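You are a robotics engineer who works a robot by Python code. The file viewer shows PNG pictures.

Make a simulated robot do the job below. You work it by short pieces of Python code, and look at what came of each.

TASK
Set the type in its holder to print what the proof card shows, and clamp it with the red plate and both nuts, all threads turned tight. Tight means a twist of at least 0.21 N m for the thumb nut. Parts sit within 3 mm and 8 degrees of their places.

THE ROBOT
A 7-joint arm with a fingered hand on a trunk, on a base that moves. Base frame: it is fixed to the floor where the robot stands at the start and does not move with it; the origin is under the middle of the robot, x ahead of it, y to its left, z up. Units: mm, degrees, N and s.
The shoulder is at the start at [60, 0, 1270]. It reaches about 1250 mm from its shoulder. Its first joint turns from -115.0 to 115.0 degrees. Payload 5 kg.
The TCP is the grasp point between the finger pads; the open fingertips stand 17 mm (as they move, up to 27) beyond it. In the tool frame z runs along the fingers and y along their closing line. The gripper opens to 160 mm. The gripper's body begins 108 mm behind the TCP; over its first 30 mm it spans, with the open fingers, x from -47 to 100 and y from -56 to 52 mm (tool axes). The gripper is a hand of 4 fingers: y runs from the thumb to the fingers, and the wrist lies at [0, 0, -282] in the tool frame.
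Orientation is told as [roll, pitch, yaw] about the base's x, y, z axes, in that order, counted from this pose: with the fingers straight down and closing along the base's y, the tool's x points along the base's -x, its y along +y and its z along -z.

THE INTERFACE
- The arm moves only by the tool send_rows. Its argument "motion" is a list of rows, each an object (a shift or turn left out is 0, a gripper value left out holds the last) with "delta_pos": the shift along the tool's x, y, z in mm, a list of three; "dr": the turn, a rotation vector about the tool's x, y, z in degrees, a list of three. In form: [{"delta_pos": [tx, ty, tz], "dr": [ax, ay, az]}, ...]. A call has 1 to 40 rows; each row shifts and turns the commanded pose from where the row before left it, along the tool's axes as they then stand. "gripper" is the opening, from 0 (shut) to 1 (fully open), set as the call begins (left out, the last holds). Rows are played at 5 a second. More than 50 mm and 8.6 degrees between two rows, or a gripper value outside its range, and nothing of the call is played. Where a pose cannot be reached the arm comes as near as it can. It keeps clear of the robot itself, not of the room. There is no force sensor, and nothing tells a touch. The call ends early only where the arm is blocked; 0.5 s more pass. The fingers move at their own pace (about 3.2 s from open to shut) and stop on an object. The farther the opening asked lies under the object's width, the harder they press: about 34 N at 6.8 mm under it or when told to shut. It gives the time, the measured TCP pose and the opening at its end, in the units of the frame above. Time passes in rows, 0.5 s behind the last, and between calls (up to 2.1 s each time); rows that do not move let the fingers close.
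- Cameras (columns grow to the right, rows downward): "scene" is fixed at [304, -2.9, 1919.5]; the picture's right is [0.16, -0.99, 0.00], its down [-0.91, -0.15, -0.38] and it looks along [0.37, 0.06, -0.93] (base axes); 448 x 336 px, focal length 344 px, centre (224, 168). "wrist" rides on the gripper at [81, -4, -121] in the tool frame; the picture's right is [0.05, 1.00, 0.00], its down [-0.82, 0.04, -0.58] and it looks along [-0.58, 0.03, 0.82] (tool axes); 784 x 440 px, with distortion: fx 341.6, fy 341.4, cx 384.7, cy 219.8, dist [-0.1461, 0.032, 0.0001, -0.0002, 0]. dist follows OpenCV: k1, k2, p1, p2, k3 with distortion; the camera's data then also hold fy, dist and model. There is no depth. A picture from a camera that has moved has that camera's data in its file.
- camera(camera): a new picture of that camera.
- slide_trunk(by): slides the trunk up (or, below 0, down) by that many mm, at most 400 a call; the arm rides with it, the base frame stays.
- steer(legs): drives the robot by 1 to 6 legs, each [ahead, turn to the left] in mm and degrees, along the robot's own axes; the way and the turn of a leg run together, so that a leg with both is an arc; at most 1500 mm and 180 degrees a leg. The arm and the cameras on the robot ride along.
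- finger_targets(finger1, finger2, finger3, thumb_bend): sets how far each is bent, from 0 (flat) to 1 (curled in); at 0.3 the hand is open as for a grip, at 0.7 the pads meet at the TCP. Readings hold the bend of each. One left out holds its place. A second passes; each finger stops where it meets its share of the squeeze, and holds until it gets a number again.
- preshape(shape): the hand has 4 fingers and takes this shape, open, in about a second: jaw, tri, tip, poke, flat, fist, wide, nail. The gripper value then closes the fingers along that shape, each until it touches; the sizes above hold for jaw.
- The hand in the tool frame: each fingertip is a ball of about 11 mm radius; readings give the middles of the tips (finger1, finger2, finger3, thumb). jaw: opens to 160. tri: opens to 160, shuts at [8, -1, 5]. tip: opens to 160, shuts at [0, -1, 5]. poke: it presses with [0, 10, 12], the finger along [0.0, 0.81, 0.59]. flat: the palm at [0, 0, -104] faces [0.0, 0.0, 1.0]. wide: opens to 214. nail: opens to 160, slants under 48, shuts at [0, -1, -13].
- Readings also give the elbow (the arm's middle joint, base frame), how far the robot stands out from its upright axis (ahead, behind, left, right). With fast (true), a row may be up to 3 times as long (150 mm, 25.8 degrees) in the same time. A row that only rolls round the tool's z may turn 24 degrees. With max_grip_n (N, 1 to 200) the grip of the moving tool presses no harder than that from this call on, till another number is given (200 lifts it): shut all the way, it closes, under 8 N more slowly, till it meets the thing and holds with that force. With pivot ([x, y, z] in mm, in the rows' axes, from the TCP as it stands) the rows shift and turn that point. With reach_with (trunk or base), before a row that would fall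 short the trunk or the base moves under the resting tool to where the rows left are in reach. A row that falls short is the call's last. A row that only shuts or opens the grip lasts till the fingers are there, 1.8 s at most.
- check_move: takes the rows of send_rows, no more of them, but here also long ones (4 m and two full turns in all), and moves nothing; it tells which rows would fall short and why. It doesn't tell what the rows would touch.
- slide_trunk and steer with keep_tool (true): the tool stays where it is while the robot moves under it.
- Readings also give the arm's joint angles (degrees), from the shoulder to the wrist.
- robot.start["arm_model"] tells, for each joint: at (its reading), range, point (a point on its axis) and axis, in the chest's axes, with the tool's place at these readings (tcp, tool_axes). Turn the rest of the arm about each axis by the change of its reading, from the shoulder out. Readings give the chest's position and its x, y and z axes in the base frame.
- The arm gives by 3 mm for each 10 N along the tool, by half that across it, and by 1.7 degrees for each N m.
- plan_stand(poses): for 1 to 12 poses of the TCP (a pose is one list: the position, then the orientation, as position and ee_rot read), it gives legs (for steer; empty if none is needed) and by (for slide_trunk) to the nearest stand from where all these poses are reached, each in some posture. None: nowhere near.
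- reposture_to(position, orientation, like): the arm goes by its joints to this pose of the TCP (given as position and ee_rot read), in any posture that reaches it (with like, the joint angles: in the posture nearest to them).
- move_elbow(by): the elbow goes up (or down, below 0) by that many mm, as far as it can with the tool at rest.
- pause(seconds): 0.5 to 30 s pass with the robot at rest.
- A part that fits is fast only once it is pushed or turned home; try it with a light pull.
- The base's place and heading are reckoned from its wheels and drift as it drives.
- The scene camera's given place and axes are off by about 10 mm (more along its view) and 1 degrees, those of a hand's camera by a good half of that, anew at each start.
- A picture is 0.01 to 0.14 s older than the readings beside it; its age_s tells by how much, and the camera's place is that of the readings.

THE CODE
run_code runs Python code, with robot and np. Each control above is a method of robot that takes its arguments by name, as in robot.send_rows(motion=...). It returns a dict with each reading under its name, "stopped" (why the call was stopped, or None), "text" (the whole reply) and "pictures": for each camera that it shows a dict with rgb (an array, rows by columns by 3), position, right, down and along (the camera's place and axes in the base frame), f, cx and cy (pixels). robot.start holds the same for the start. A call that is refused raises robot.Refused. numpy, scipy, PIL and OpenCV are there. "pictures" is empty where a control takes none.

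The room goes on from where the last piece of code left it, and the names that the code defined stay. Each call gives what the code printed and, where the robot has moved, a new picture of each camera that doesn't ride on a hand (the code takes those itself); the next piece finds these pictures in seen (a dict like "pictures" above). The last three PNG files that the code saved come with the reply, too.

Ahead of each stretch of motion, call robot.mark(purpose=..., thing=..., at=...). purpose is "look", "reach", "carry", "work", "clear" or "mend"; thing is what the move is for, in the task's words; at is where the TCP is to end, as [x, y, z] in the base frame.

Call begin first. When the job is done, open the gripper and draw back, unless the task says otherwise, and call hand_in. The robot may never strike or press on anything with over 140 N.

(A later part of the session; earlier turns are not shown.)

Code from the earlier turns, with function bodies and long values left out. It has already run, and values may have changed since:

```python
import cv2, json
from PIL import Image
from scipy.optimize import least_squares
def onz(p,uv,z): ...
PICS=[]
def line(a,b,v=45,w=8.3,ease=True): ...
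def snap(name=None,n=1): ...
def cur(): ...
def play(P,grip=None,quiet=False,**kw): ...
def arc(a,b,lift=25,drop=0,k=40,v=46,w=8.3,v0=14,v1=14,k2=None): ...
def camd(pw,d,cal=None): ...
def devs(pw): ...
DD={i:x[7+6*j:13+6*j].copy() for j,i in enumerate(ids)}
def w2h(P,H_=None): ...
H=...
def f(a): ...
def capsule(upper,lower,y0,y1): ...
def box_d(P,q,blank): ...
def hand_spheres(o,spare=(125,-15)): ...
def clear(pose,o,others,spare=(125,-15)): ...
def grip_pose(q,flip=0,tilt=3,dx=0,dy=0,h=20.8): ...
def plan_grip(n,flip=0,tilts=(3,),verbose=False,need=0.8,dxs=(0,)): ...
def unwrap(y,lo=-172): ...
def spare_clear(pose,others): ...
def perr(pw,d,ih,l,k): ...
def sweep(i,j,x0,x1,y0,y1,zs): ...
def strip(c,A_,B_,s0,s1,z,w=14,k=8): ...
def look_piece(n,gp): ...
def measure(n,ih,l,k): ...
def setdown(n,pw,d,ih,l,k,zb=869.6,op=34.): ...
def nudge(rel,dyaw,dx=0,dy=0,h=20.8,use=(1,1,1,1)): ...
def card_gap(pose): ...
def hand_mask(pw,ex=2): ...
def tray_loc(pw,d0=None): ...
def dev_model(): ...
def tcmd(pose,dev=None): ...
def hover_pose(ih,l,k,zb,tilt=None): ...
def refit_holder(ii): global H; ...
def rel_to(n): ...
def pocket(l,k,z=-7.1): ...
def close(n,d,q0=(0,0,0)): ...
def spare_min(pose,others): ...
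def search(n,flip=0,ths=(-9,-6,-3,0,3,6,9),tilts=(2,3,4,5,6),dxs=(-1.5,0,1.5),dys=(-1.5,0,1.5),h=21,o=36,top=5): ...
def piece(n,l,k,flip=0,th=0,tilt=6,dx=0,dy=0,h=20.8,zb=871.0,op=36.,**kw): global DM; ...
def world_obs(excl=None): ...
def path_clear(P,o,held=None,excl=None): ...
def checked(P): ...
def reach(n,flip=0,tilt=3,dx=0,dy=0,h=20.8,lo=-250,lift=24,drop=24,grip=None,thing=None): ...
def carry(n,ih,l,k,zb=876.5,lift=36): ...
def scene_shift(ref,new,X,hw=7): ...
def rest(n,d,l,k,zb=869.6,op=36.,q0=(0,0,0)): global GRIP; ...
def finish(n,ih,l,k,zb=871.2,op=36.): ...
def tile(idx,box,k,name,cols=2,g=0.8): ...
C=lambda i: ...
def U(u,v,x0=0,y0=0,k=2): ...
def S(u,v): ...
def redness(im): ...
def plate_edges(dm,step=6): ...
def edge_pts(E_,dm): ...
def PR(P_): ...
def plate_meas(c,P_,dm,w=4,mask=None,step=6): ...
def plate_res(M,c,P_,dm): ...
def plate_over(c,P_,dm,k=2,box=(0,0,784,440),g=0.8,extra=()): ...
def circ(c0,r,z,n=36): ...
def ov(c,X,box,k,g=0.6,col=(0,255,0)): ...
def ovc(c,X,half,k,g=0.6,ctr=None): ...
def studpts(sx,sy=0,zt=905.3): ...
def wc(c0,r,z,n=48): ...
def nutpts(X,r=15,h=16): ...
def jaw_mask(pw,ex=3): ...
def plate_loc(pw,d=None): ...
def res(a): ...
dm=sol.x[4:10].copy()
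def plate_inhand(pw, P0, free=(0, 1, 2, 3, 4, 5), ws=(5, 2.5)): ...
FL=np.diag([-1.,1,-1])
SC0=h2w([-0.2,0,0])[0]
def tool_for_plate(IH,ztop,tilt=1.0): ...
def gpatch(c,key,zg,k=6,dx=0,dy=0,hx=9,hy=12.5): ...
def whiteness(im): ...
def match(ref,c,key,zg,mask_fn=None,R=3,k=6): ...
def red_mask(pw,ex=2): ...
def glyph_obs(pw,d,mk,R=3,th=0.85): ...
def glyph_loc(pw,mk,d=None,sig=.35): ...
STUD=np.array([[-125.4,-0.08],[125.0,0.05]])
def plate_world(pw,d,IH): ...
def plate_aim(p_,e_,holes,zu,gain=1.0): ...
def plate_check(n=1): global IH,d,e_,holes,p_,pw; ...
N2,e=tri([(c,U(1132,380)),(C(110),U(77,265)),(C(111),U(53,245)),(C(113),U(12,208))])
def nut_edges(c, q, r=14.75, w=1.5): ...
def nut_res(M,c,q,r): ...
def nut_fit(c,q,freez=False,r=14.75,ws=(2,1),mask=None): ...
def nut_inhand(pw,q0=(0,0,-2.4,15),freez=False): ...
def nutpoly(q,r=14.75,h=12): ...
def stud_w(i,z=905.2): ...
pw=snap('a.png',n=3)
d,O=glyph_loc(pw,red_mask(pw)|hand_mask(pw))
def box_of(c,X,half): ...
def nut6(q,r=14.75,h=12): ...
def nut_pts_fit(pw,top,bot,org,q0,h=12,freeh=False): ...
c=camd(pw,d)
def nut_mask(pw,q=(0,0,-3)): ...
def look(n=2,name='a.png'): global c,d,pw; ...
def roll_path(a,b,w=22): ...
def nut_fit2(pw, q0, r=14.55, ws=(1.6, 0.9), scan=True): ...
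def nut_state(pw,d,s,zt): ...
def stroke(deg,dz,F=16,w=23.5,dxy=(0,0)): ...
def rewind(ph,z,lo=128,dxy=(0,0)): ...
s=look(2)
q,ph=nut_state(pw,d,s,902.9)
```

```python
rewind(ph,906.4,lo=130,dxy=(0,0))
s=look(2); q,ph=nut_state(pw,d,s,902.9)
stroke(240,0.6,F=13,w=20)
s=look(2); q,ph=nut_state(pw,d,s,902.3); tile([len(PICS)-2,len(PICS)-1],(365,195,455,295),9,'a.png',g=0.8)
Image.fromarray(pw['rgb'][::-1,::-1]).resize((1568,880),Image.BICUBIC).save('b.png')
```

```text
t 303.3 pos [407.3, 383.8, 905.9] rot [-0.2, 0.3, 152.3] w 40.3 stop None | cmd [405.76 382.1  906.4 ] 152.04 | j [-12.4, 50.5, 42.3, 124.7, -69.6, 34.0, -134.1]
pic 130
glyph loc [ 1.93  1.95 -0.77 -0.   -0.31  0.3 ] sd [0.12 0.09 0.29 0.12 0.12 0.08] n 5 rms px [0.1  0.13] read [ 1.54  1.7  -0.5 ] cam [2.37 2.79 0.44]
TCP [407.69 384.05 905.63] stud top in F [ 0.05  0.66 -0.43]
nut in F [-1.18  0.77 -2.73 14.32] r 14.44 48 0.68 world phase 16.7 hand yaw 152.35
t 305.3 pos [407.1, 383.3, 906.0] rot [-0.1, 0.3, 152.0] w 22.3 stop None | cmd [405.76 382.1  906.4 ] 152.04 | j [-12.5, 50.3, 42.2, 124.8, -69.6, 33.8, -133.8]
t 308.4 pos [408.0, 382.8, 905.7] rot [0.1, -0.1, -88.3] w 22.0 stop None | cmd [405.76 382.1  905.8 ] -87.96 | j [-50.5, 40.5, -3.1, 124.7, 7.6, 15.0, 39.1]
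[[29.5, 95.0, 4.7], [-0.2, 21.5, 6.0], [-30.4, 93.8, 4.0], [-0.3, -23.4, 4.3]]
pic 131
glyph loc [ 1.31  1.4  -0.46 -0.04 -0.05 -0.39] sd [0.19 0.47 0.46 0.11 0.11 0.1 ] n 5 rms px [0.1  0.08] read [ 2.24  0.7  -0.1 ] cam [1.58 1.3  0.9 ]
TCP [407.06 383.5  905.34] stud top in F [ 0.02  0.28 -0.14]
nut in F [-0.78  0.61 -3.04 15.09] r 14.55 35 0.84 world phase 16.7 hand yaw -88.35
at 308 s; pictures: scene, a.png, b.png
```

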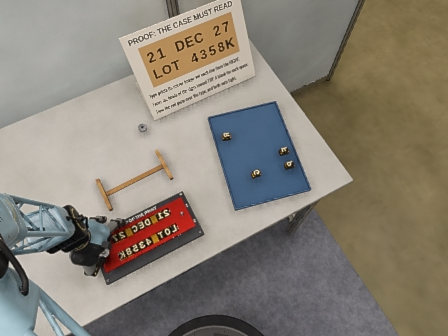

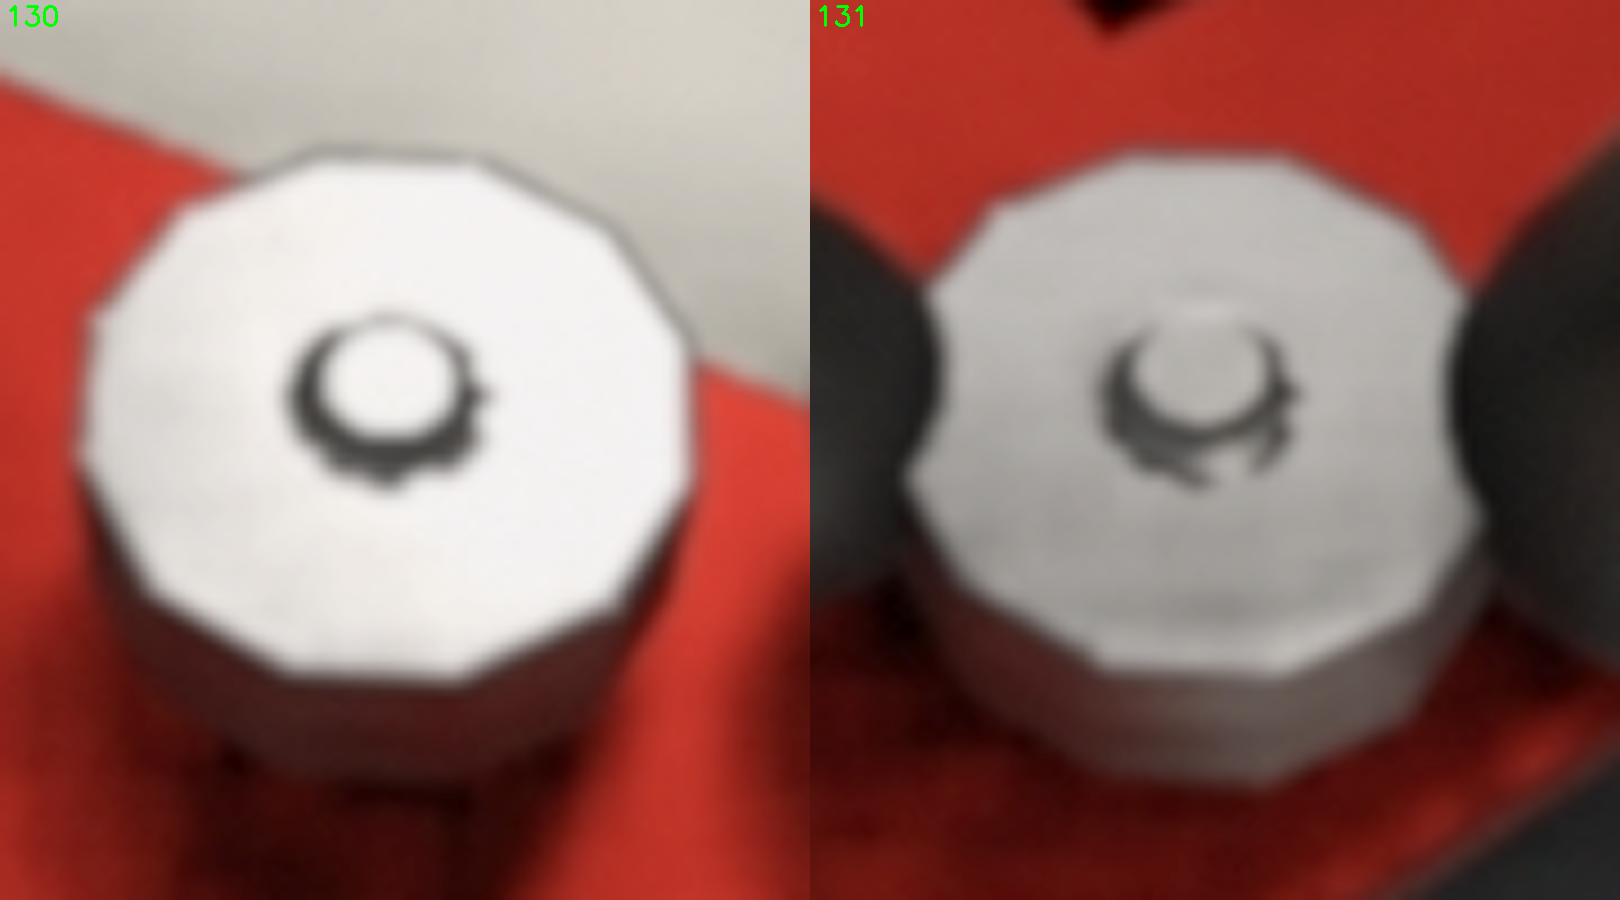

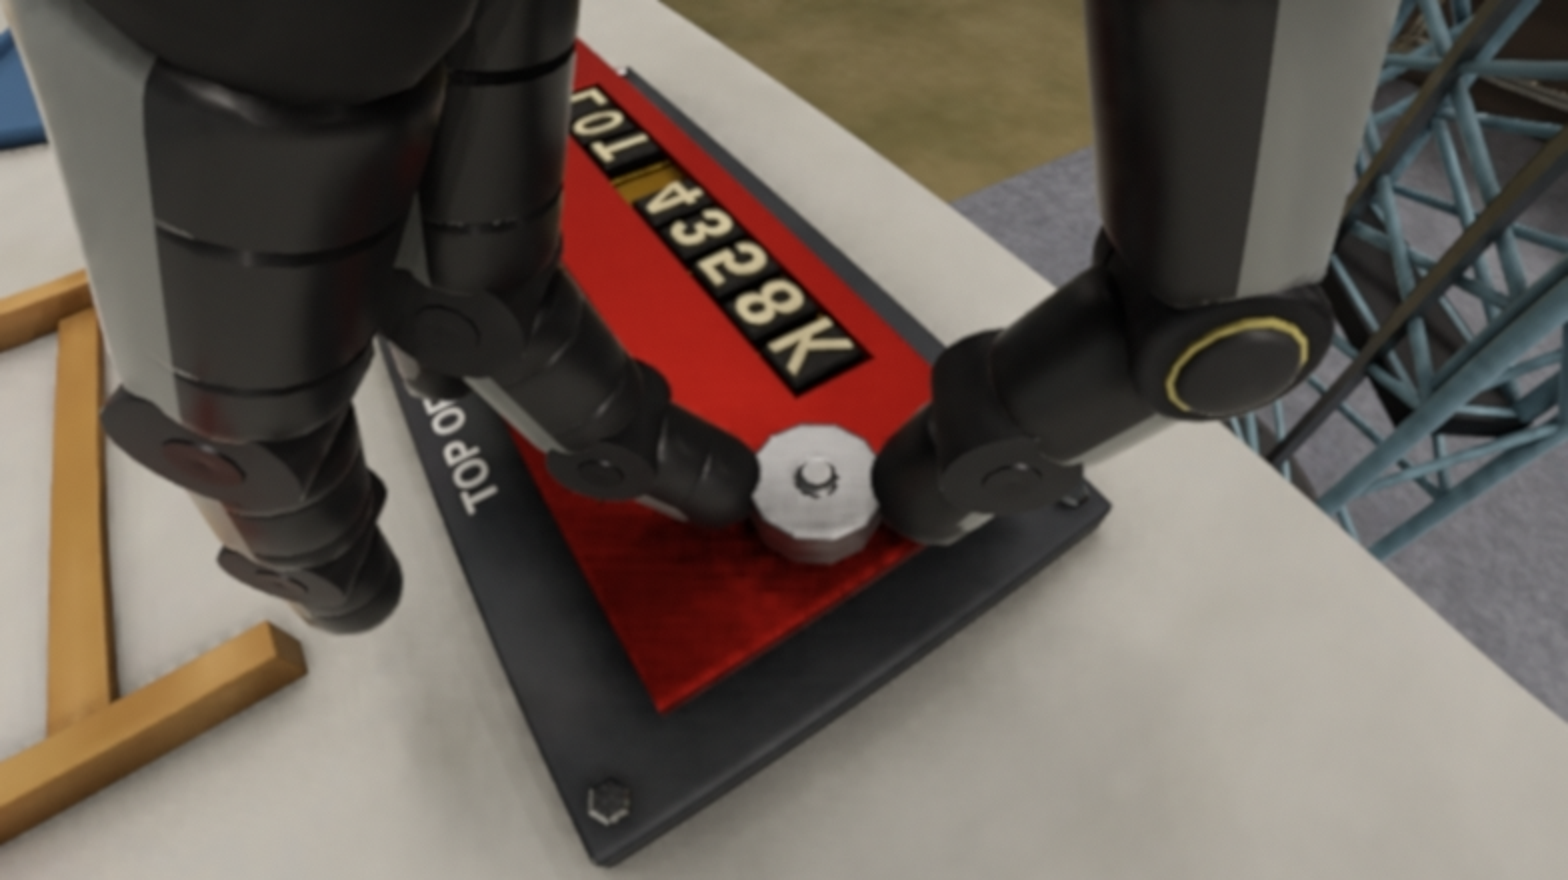

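```python
PS=np.r_[SC0[:2],886.4,H[3],0,0]
Image.fromarray(plate_over(c,PS,dm,5,(260,0,480,220),0.8)).save('a.png')
def plate_fit_world(pw,d,P0,mk):
    c=camd(pw,d); P_=P0.copy()
    for w in(4,2):
        M=plate_meas(c,P_,dm,w,mk,3); M=M[M[:,4]<2]
        sol=least_squares(lambda a:np.r_[plate_res(M,c,a,dm)/.4,(a[:2]-P0[:2])/.7,(a[2]-P0[2])/3,(a[3]-P0[3])/.3,a[4]/.3,a[5]/2],P_,loss='soft_l1'); P_=sol.x
    print('plate',w2h(P_[:3]),P_[2],P_[3:]-[H[3],0,0],len(M),np.sqrt(np.diag(np.linalg.inv(sol.jac.T@sol.jac)))); return P_
for i in(113,117,123,125,127,129,131):
    p=PICS[i]; plate_fit_world(p,DD[i],PS,jaw_mask(p) if i==113 else hand_mask(p)|nut_mask(p))
SC2=np.clip(np.mean([robot.camera(camera='scene')['pictures']['scene']['rgb'].astype(np.float32) for i in range(6)],0)+.5,0,255).astype(np.uint8)
im=cv2.resize(SC2[180:290,90:220],None,fx=10,fy=10,interpolation=cv2.INTER_CUBIC)
Image.fromarray(im).save('b.png')
```

```text
plate [[-1.93 -0.65 14.78]] 886.2780692458522 [-0.06  0.1  -0.12] 164 [0.15 0.19 0.04 0.02 0.11 0.04]
plate [[-0.31 -0.82 14.94]] 886.4425539710528 [-0.13 -0.03 -0.1 ] 58 [0.23 0.21 0.36 0.07 0.3  0.21]
plate [[-0.51 -0.52 14.62]] 886.1228763488286 [ 0.04  0.06 -0.02] 75 [0.1  0.19 0.17 0.08 0.18 0.12]
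plate [[-0.43 -0.54 14.75]] 886.2518203060054 [ 0.02  0.11 -0.1 ] 67 [0.11 0.19 0.21 0.07 0.18 0.15]
plate [[-0.48 -0.63 14.57]] 886.0676524317804 [-0.05  0.1  -0.06] 66 [0.11 0.19 0.22 0.07 0.2  0.15]
plate [[ 1.02  0.   14.47]] 885.9716913993329 [ 0.3   0.07 -0.07] 60 [0.12 0.2  0.24 0.07 0.22 0.16]
plate [[ 1.15 -0.05 16.52]] 888.0168637076757 [ 0.15  0.32 -0.94] 94 [0.18 0.18 0.55 0.1  0.41 0.16]
at 308 s; pictures: a.png, b.png
```

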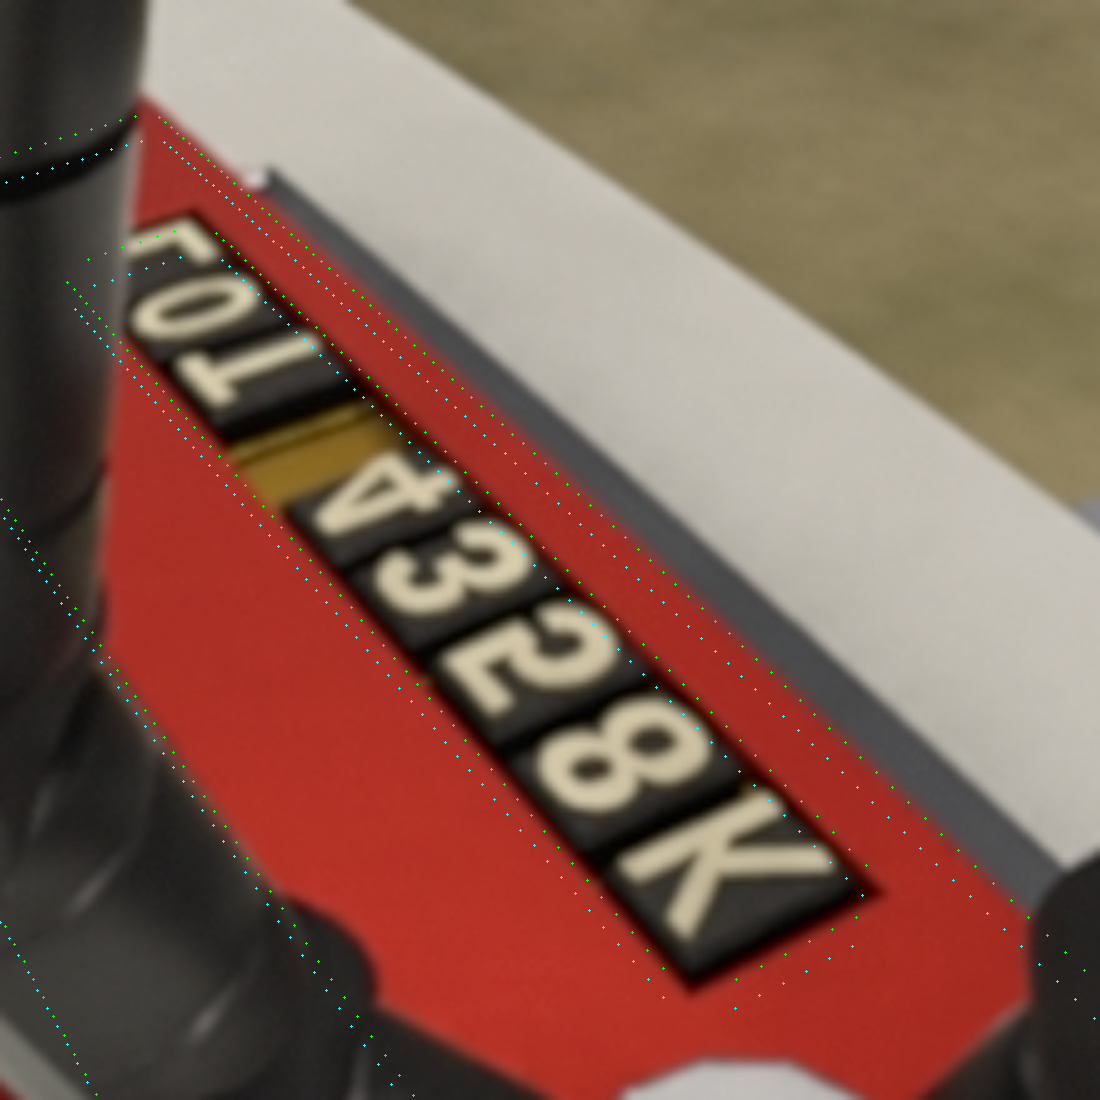

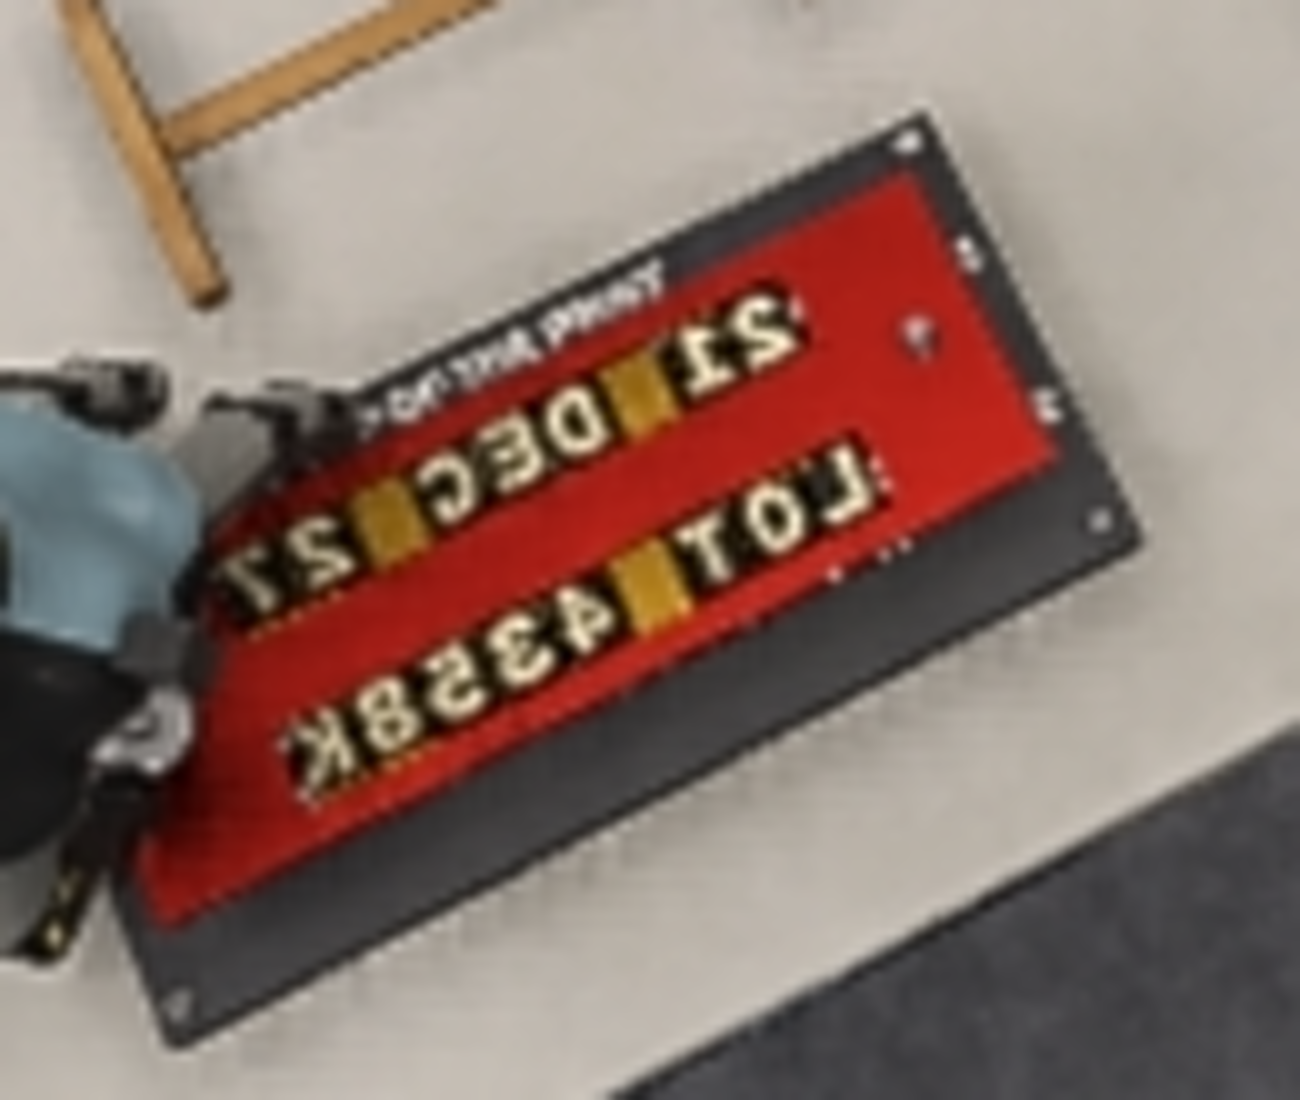

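```python
a=cur(); b=a.copy(); b[3]+=120; b[2]+=0.4
P=roll_path(a,b,22); checked(P)
robot.mark(purpose='mend',thing='thumb nut',at=[float(v) for v in stud_w(0,905.6)])
play(P)
s=look(3); q,ph=nut_state(pw,d,s,902.7); PH1=ph
plate_fit_world(pw,d,PS,hand_mask(pw)|nut_mask(pw))
Image.fromarray(plate_over(c,PS,dm)).save('a.png')
SC3=np.clip(np.mean([robot.camera(camera='scene')['pictures']['scene']['rgb'].astype(np.float32) for i in range(6)],0)+.5,0,255).astype(np.uint8)
Image.fromarray(np.hstack([cv2.resize(x_[185:245,160:210],None,fx=14,fy=14,interpolation=cv2.INTER_CUBIC) for x_ in(SC2,SC3)])).save('b.png')
```

```text
t 310.2 pos [408.2, 383.5, 907.7] rot [0.1, 0.0, 32.3] w 21.9 stop None | cmd [405.76 382.1  906.2 ] 32.04 | j [-31.1, 42.3, 19.4, 124.6, -41.8, 19.5, -36.4]
pic 132
glyph loc [ 2.04  0.92  0.1   0.03 -0.   -0.  ] sd [0.25 0.12 0.4  0.1  0.09 0.06] n 9 rms px [0.16 0.11] read [2.44 1.4  1.5 ] cam [3.43 2.63 0.42]
TCP [407.79 383.02 906.3 ] stud top in F [-0.13  0.64 -1.1 ]
nut in F [-0.29  0.5  -3.6  11.95] r 15.19 33 0.77 world phase 14.0 hand yaw 32.04
plate [[ 0.43  0.4  14.24]] 885.7448018927631 [ 0.1  -0.03 -0.14] 129 [0.06 0.09 0.37 0.03 0.29 0.05]
at 310 s; pictures: scene, a.png, b.png
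```

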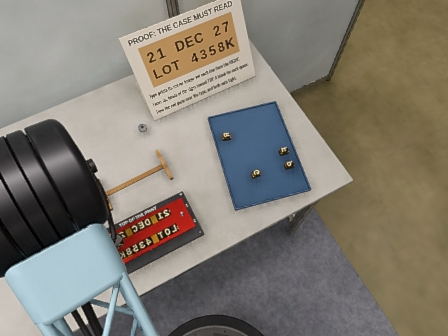

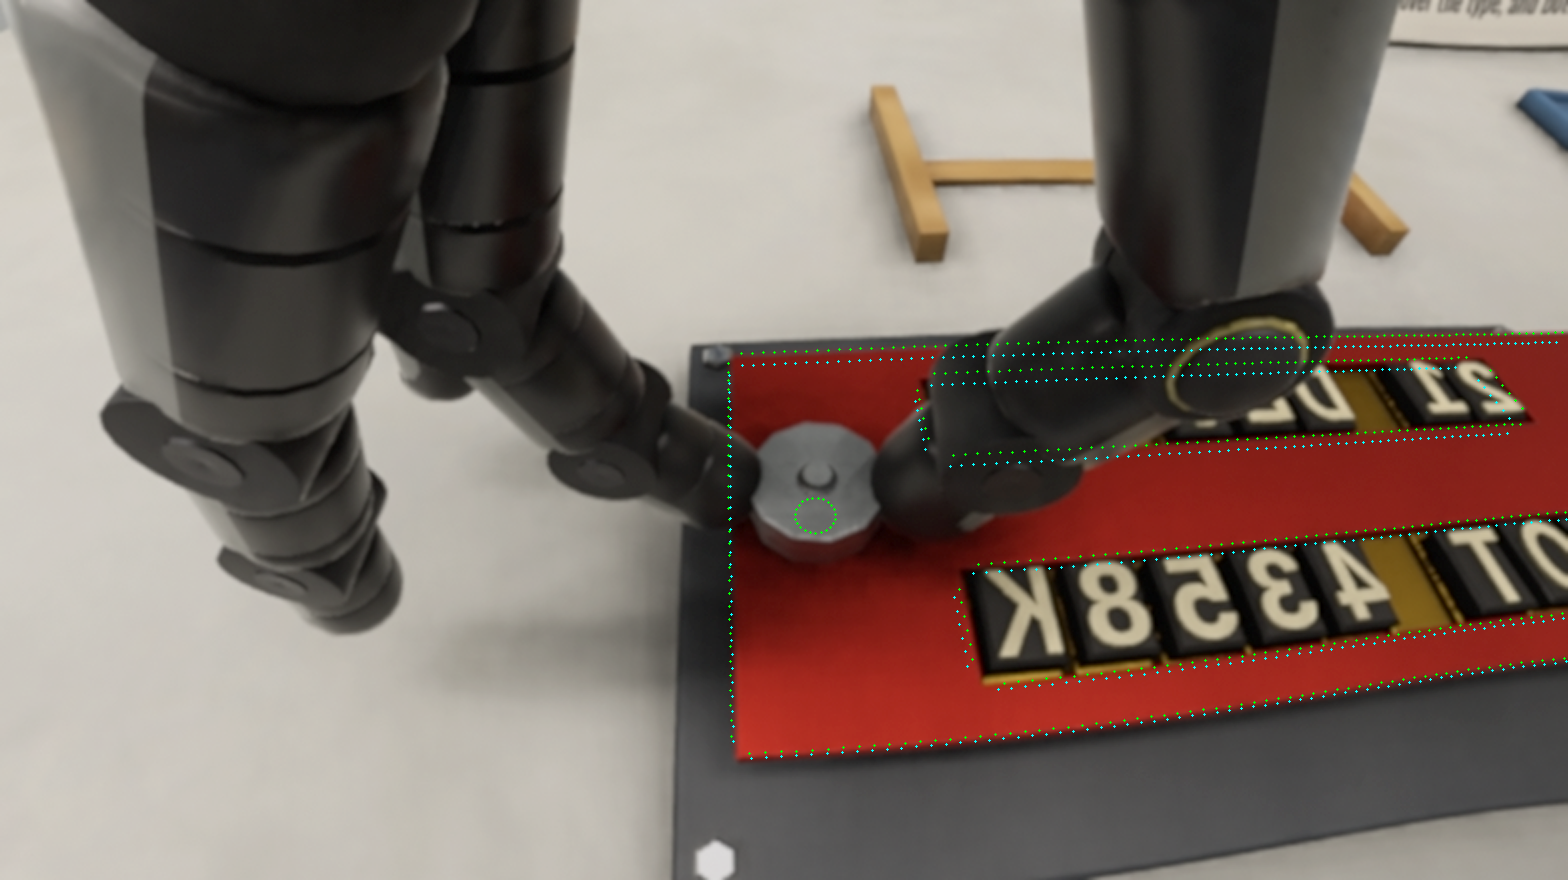

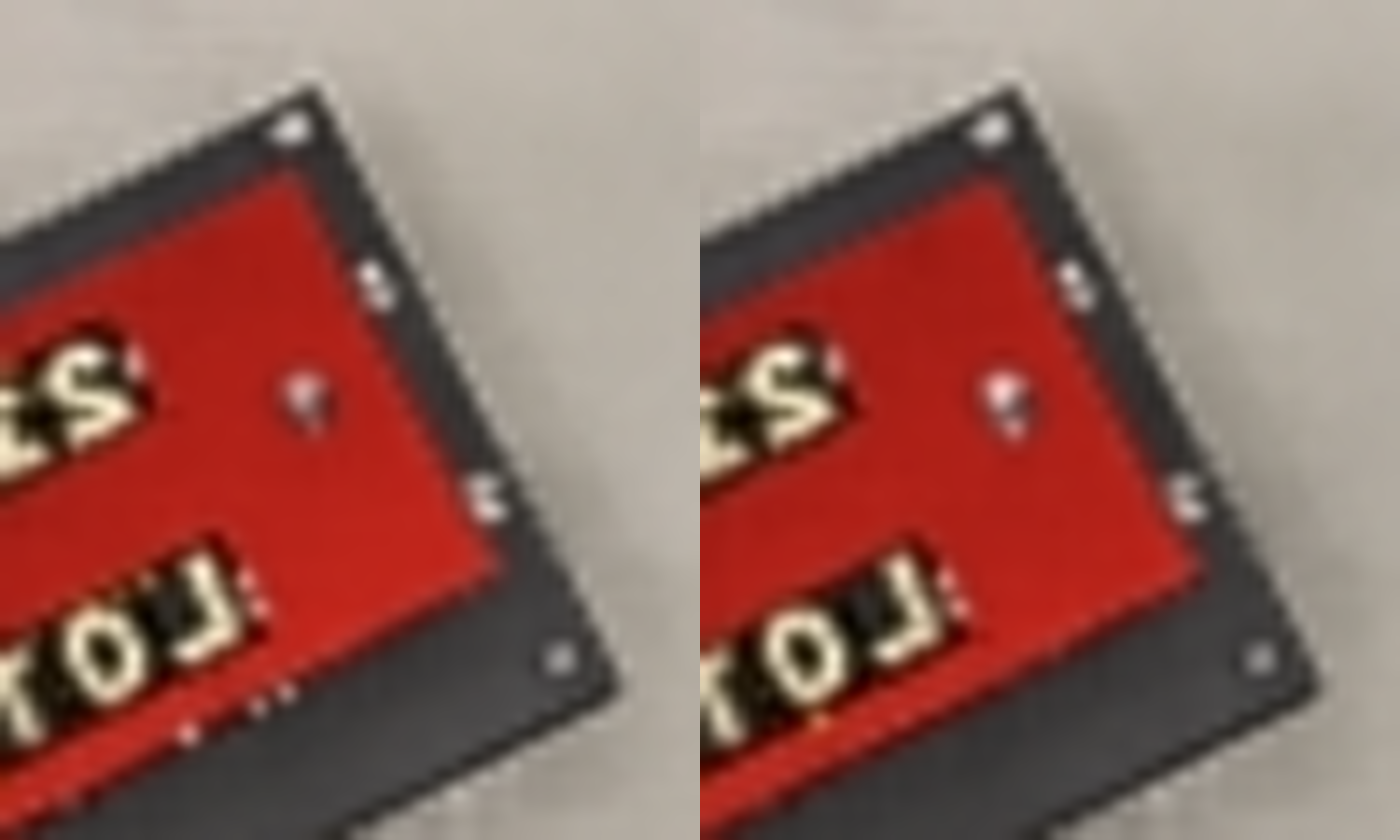

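```python
c114=C(114)
V=np.array([(240,290),(305,392),(412,460),(530,488),(305,148),(392,128),(503,155),(600,218)])
W_=onz(c114,[U(a,b,520,160,10) for a,b in V],866.1)
sol=least_squares(lambda a:np.linalg.norm(W_[:,:2]-a,axis=1)-14.7,N2[:2]); an=np.degrees(np.arctan2(*(W_[:,:2]-sol.x)[:,[1,0]].T))
ph2=np.degrees(np.angle(np.exp(1j*np.radians(an*12)).mean()))/12%30; print(sol.x,an%30,ph2,onz(c114,U(462,298,520,160,10),866.1))
N2=np.r_[sol.x,866.2]; y2=-8+(ph2-15+8)%30; print(y2)
gp=np.r_[N2[:2],868.5,y2,0]; tg=gp.copy(); tg[:3]-=[1.7,1.0,1.3]
P=arc(cur(),tg,lift=24,drop=22,k=30,k2=48,v0=9,v1=8); print(np.round(P,1)); checked(P)
```

```text
[853.55 400.67] [29.99  3.78  4.    3.15 29.92  2.8   3.47  3.71] 2.6314779439027665 [[853.97 400.56 866.1 ]]
17.631477943902766
[[405.8 382.1 917.6  32.    0. ]
 [412.7 382.4 936.   31.4   0. ]
 [445.1 383.6 941.5  30.1   0. ]
 [487.3 385.3 943.5  28.8   0. ]
 [530.8 387.  943.4  27.5   0. ]
 [574.3 388.7 942.1  26.3   0. ]
 [617.8 390.5 939.7  25.1   0. ]
 [661.2 392.2 936.3  24.    0. ]
 [704.4 393.9 931.9  22.8   0. ]
 [747.6 395.6 926.1  21.6   0. ]
 [790.1 397.2 918.4  20.3   0. ]
 [825.5 398.6 908.8  19.1   0. ]
 [849.4 399.6 895.3  18.    0. ]
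 [851.8 399.7 877.1  17.6   0. ]
 [851.8 399.7 867.2  17.6   0. ]]
at 310 s; pictures: scene
```

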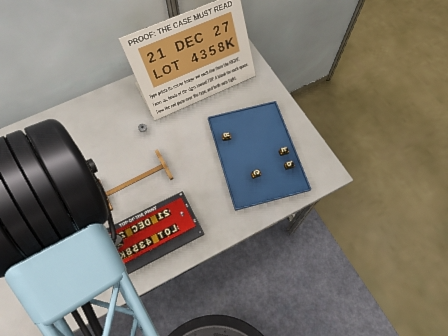

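```python
robot.mark(purpose='reach',thing='thumb nut',at=[float(v) for v in gp[:3]])
P=[cur()]+P[:-1]+line(P[-2],P[-1],v=5,ease=False)
r=play(P,grip=42/160)
pw=snap(n=3); d=np.array(devs(pw)[0]*.5+devs(pw)[1]*.5); c=camd(pw,d); print(devs(pw))
q,M,e,b=nut_fit(c,[*N2,ph2]); print(q,len(M),e,b); q2,M,e,b=nut_fit(c,q,True); print(q2,e)
print('rel F',(q[:3]-c['Tp'])@c['TR']@FL,(q2[:3]-c['Tp'])@c['TR']@FL)
Image.fromarray(pw['rgb'][::-1,::-1]).resize((1568,880),Image.BICUBIC).save('a.png')
Image.fromarray(ovc(c,nutpoly(q),70,8,0.8)).save('b.png')
```

```text
t 315.0 pos [854.4, 399.7, 869.6] rot [-0.1, -0.2, 17.5] w 42.8 stop None | cmd [851.85 399.67 867.2 ] 17.63 | j [-15.4, 74.4, 26.8, 53.7, -31.1, 57.5, -66.5]
pic 133
(array([ 2.55,  0.03,  2.4 , -0.03, -0.22, -0.13]), array([ 2.86,  1.51,  2.81,  0.1 , -0.34, -0.21]))
[854.8  400.08 866.2    1.96] 25 0.08105637447261316 0.049103910240344106
[854.26 399.92 867.22   2.4 ] 0.04816497775790829
rel F [ 0.1  -0.41 -3.61] [-0.45 -0.41 -2.58]
at 315 s; pictures: scene, a.png, b.png
```

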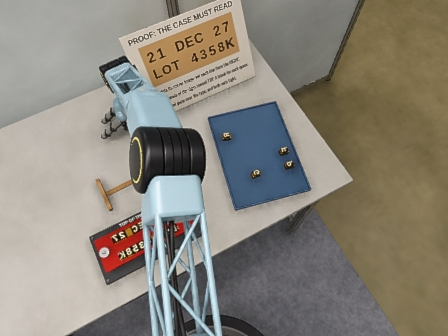

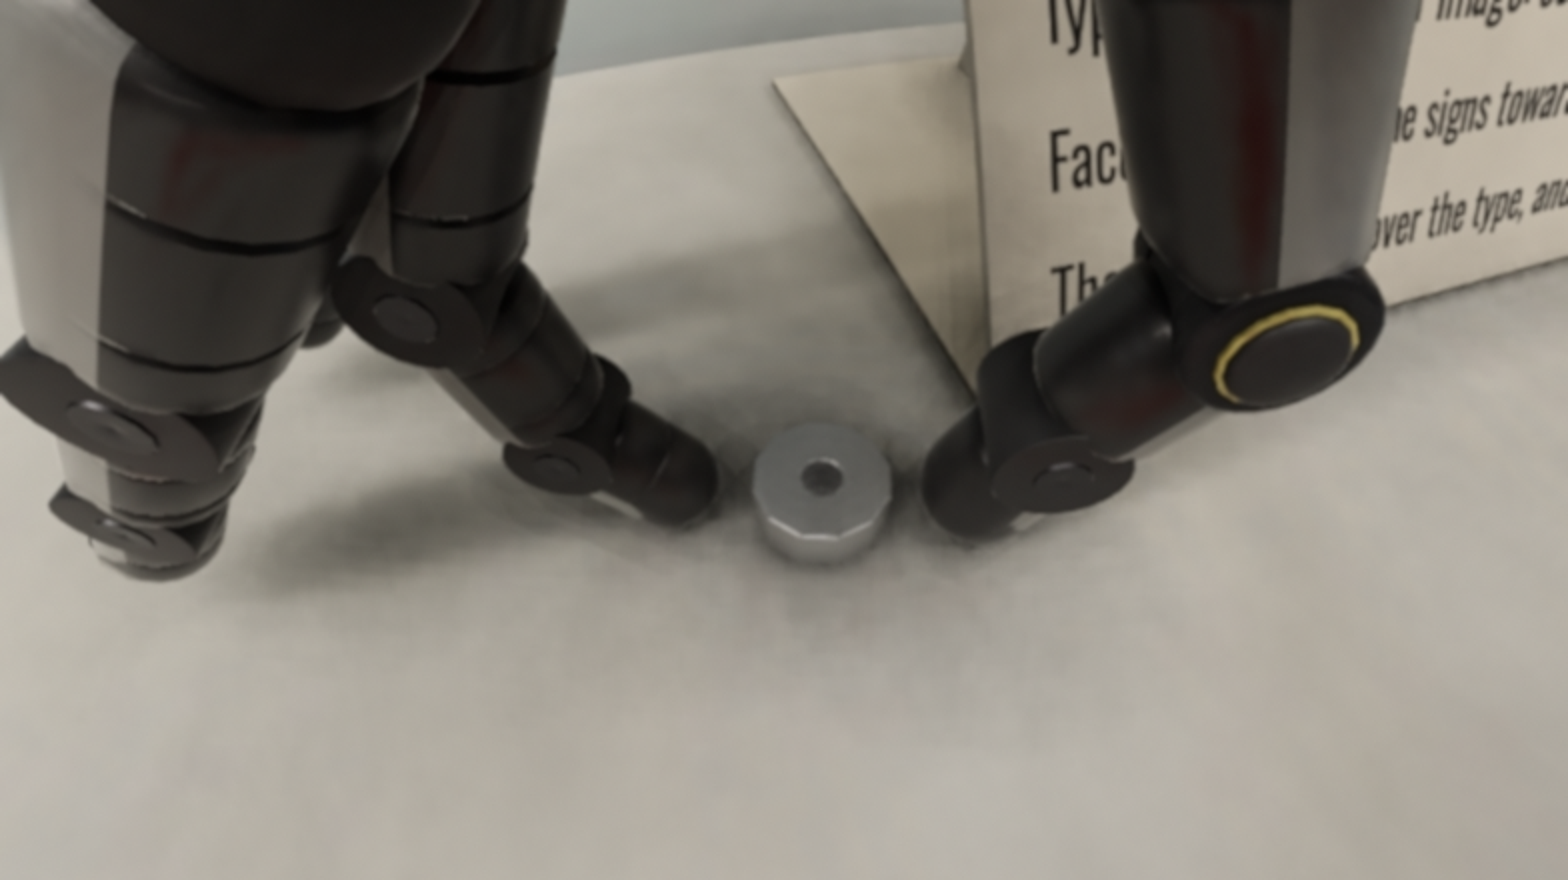

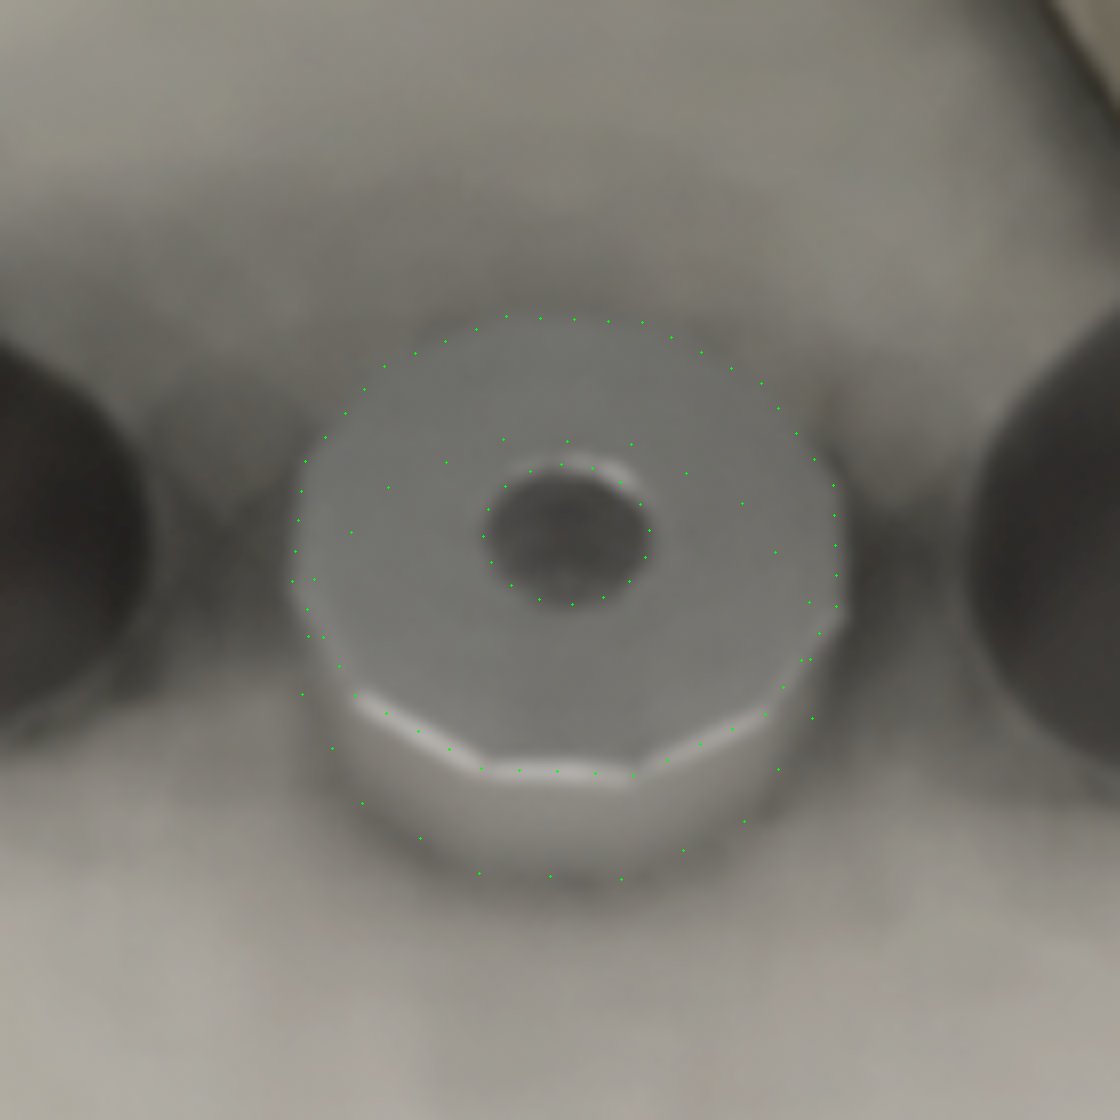

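```python
a=cur(); a[2]-=0.9
r=play([a,a,a,a],grip=0.08,max_grip_n=12); print(r['fingertips'],r['bend'])
pw=snap(n=3); print(devs(pw)); NH,c,M=nut_inhand(pw,(0,0,-2.6,15)); NH2,_,_=nut_inhand(pw,NH,True)
tile([116,len(PICS)-1],(365,195,455,295),9,'a.png',g=0.8)
```

```text
t 317.1 pos [854.2, 399.6, 869.5] rot [-0.1, -0.3, 17.5] w 25.1 stop None | cmd [851.85 399.67 866.3 ] 17.63 | j [-15.4, 74.4, 26.8, 53.8, -31.1, 57.4, -66.4]
[[30.7, 98.7, 3.5], [0.0, 21.5, 5.9], [-30.2, 99.7, 3.2], [0.2, -25.5, 3.8]] [0.23, 0.65, 0.23, 0.63]
pic 134
(array([ 2.35, -0.07,  3.2 , -0.  , -0.32, -0.13]), array([ 2.71,  1.42,  3.64,  0.1 , -0.37, -0.19]))
nut in hand [ 0.11 -0.7  -2.6  16.87] 18 0.08 -0.03
nut in hand [ 0.39 -0.62 -3.13 16.47] 19 0.04 0.0
at 317 s; pictures: scene, a.png
```

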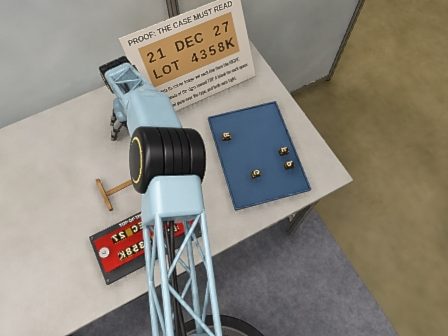

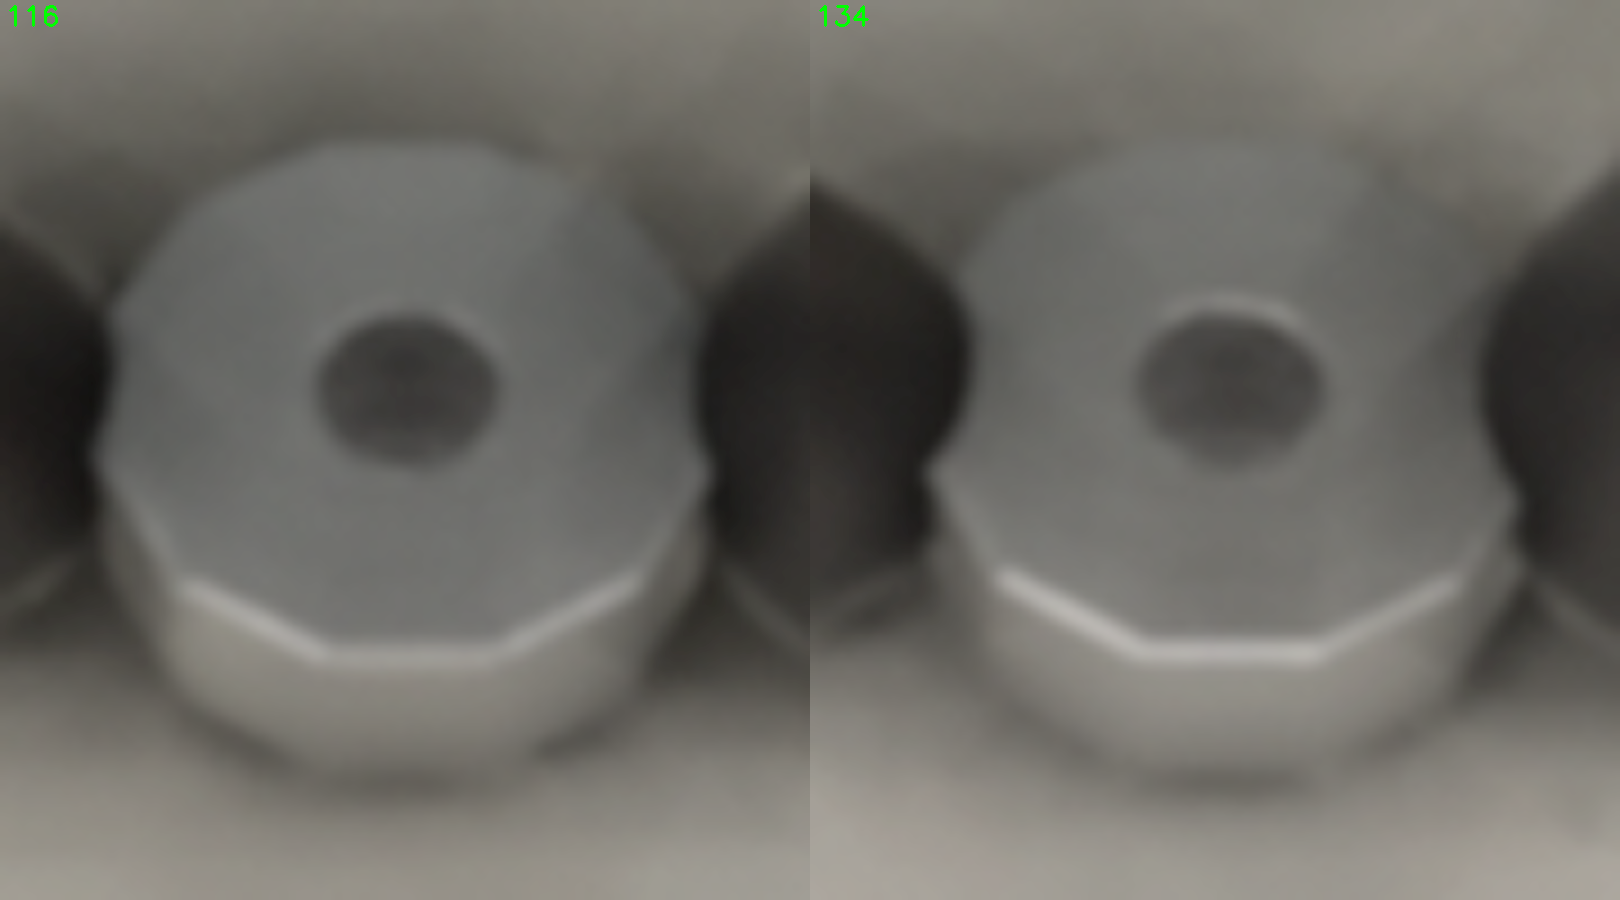

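```python
SI=1
tg=tcmd(np.r_[stud_w(1,935.),125.,0]); print(tg)
P=arc(cur(),tg,lift=26,drop=0,k=50,k2=26,v=42,v0=7,v1=10); print(np.round(P,1)); checked(P)
robot.mark(purpose='carry',thing='thumb nut',at=[float(v) for v in stud_w(1,909.5)])
r=play(P); print(r['fingertips'])
s=look(3); print(nut_fit2(pw,[0,-.5,-2.9]))
X=np.vstack([circ(STUD[1],4,886.5),circ(STUD[1],4,895),circ(STUD[1],4.7,886.5)])
Image.fromarray(pw['rgb'][::-1,::-1]).resize((1568,880),Image.BICUBIC).save('a.png')
Image.fromarray(np.hstack([ov(c,X,(365,195,455,305),9,0.8),ov(c,X[:1],(365,195,455,305),9,0.8)])).save('b.png')
plate_fit_world(pw,d,PS,hand_mask(pw)|nut_mask(pw))
```

```text
[560.3  185.09 934.45 125.     0.  ]
[[851.8 399.7 877.2  17.6   0. ]
 [850.6 398.7 898.   20.    0. ]
 [835.8 387.9 911.7  28.2   0. ]
 [814.7 372.3 920.9  36.5   0. ]
 [790.7 354.7 927.9  44.7   0. ]
 [765.2 335.9 933.4  53.    0. ]
 [738.8 316.5 937.8  61.2   0. ]
 [712.  296.8 941.2  69.5   0. ]
 [685.2 277.  943.8  77.7   0. ]
 [658.6 257.4 945.5  86.    0. ]
 [632.6 238.3 946.2  94.2   0. ]
 [607.9 220.1 945.9 102.5   0. ]
 [585.2 203.4 944.3 110.7   0. ]
 [567.9 190.7 940.7 118.4   0. ]
 [560.3 185.1 934.5 125.    0. ]]
t 321.3 pos [561.5, 187.2, 936.8] rot [0.0, -0.1, 124.8] w 25.1 stop None | cmd [560.3  185.09 934.45] 125.0 | j [15.2, 47.8, 43.3, 122.7, -61.5, 35.2, -141.2]
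[[29.6, 96.8, 4.5], [0.0, 21.5, 5.9], [-30.0, 94.6, 4.7], [-0.2, -24.8, 3.6]]
pic 135
glyph loc [ 1.94  1.31  1.41  0.14  0.05 -0.28] sd [0.28 0.34 0.44 0.1  0.11 0.08] n 11 rms px [0.11 0.15] read [1.2  2.11 2.35] cam [1.57 4.38 1.95]
TCP [562.24 186.4  935.87] stud top in F [  0.17   0.6  -30.67]
(array([-0.04, -0.6 , -2.9 , 17.47]), np.float64(14.57), 36, np.float64(0.97))
plate [[ 0.47 -0.15 15.17]] 886.6709107852141 [ 0.13 -0.07 -0.66] 189 [0.07 0.06 0.1  0.02 0.16 0.04]
at 321 s; pictures: scene, a.png, b.png
```

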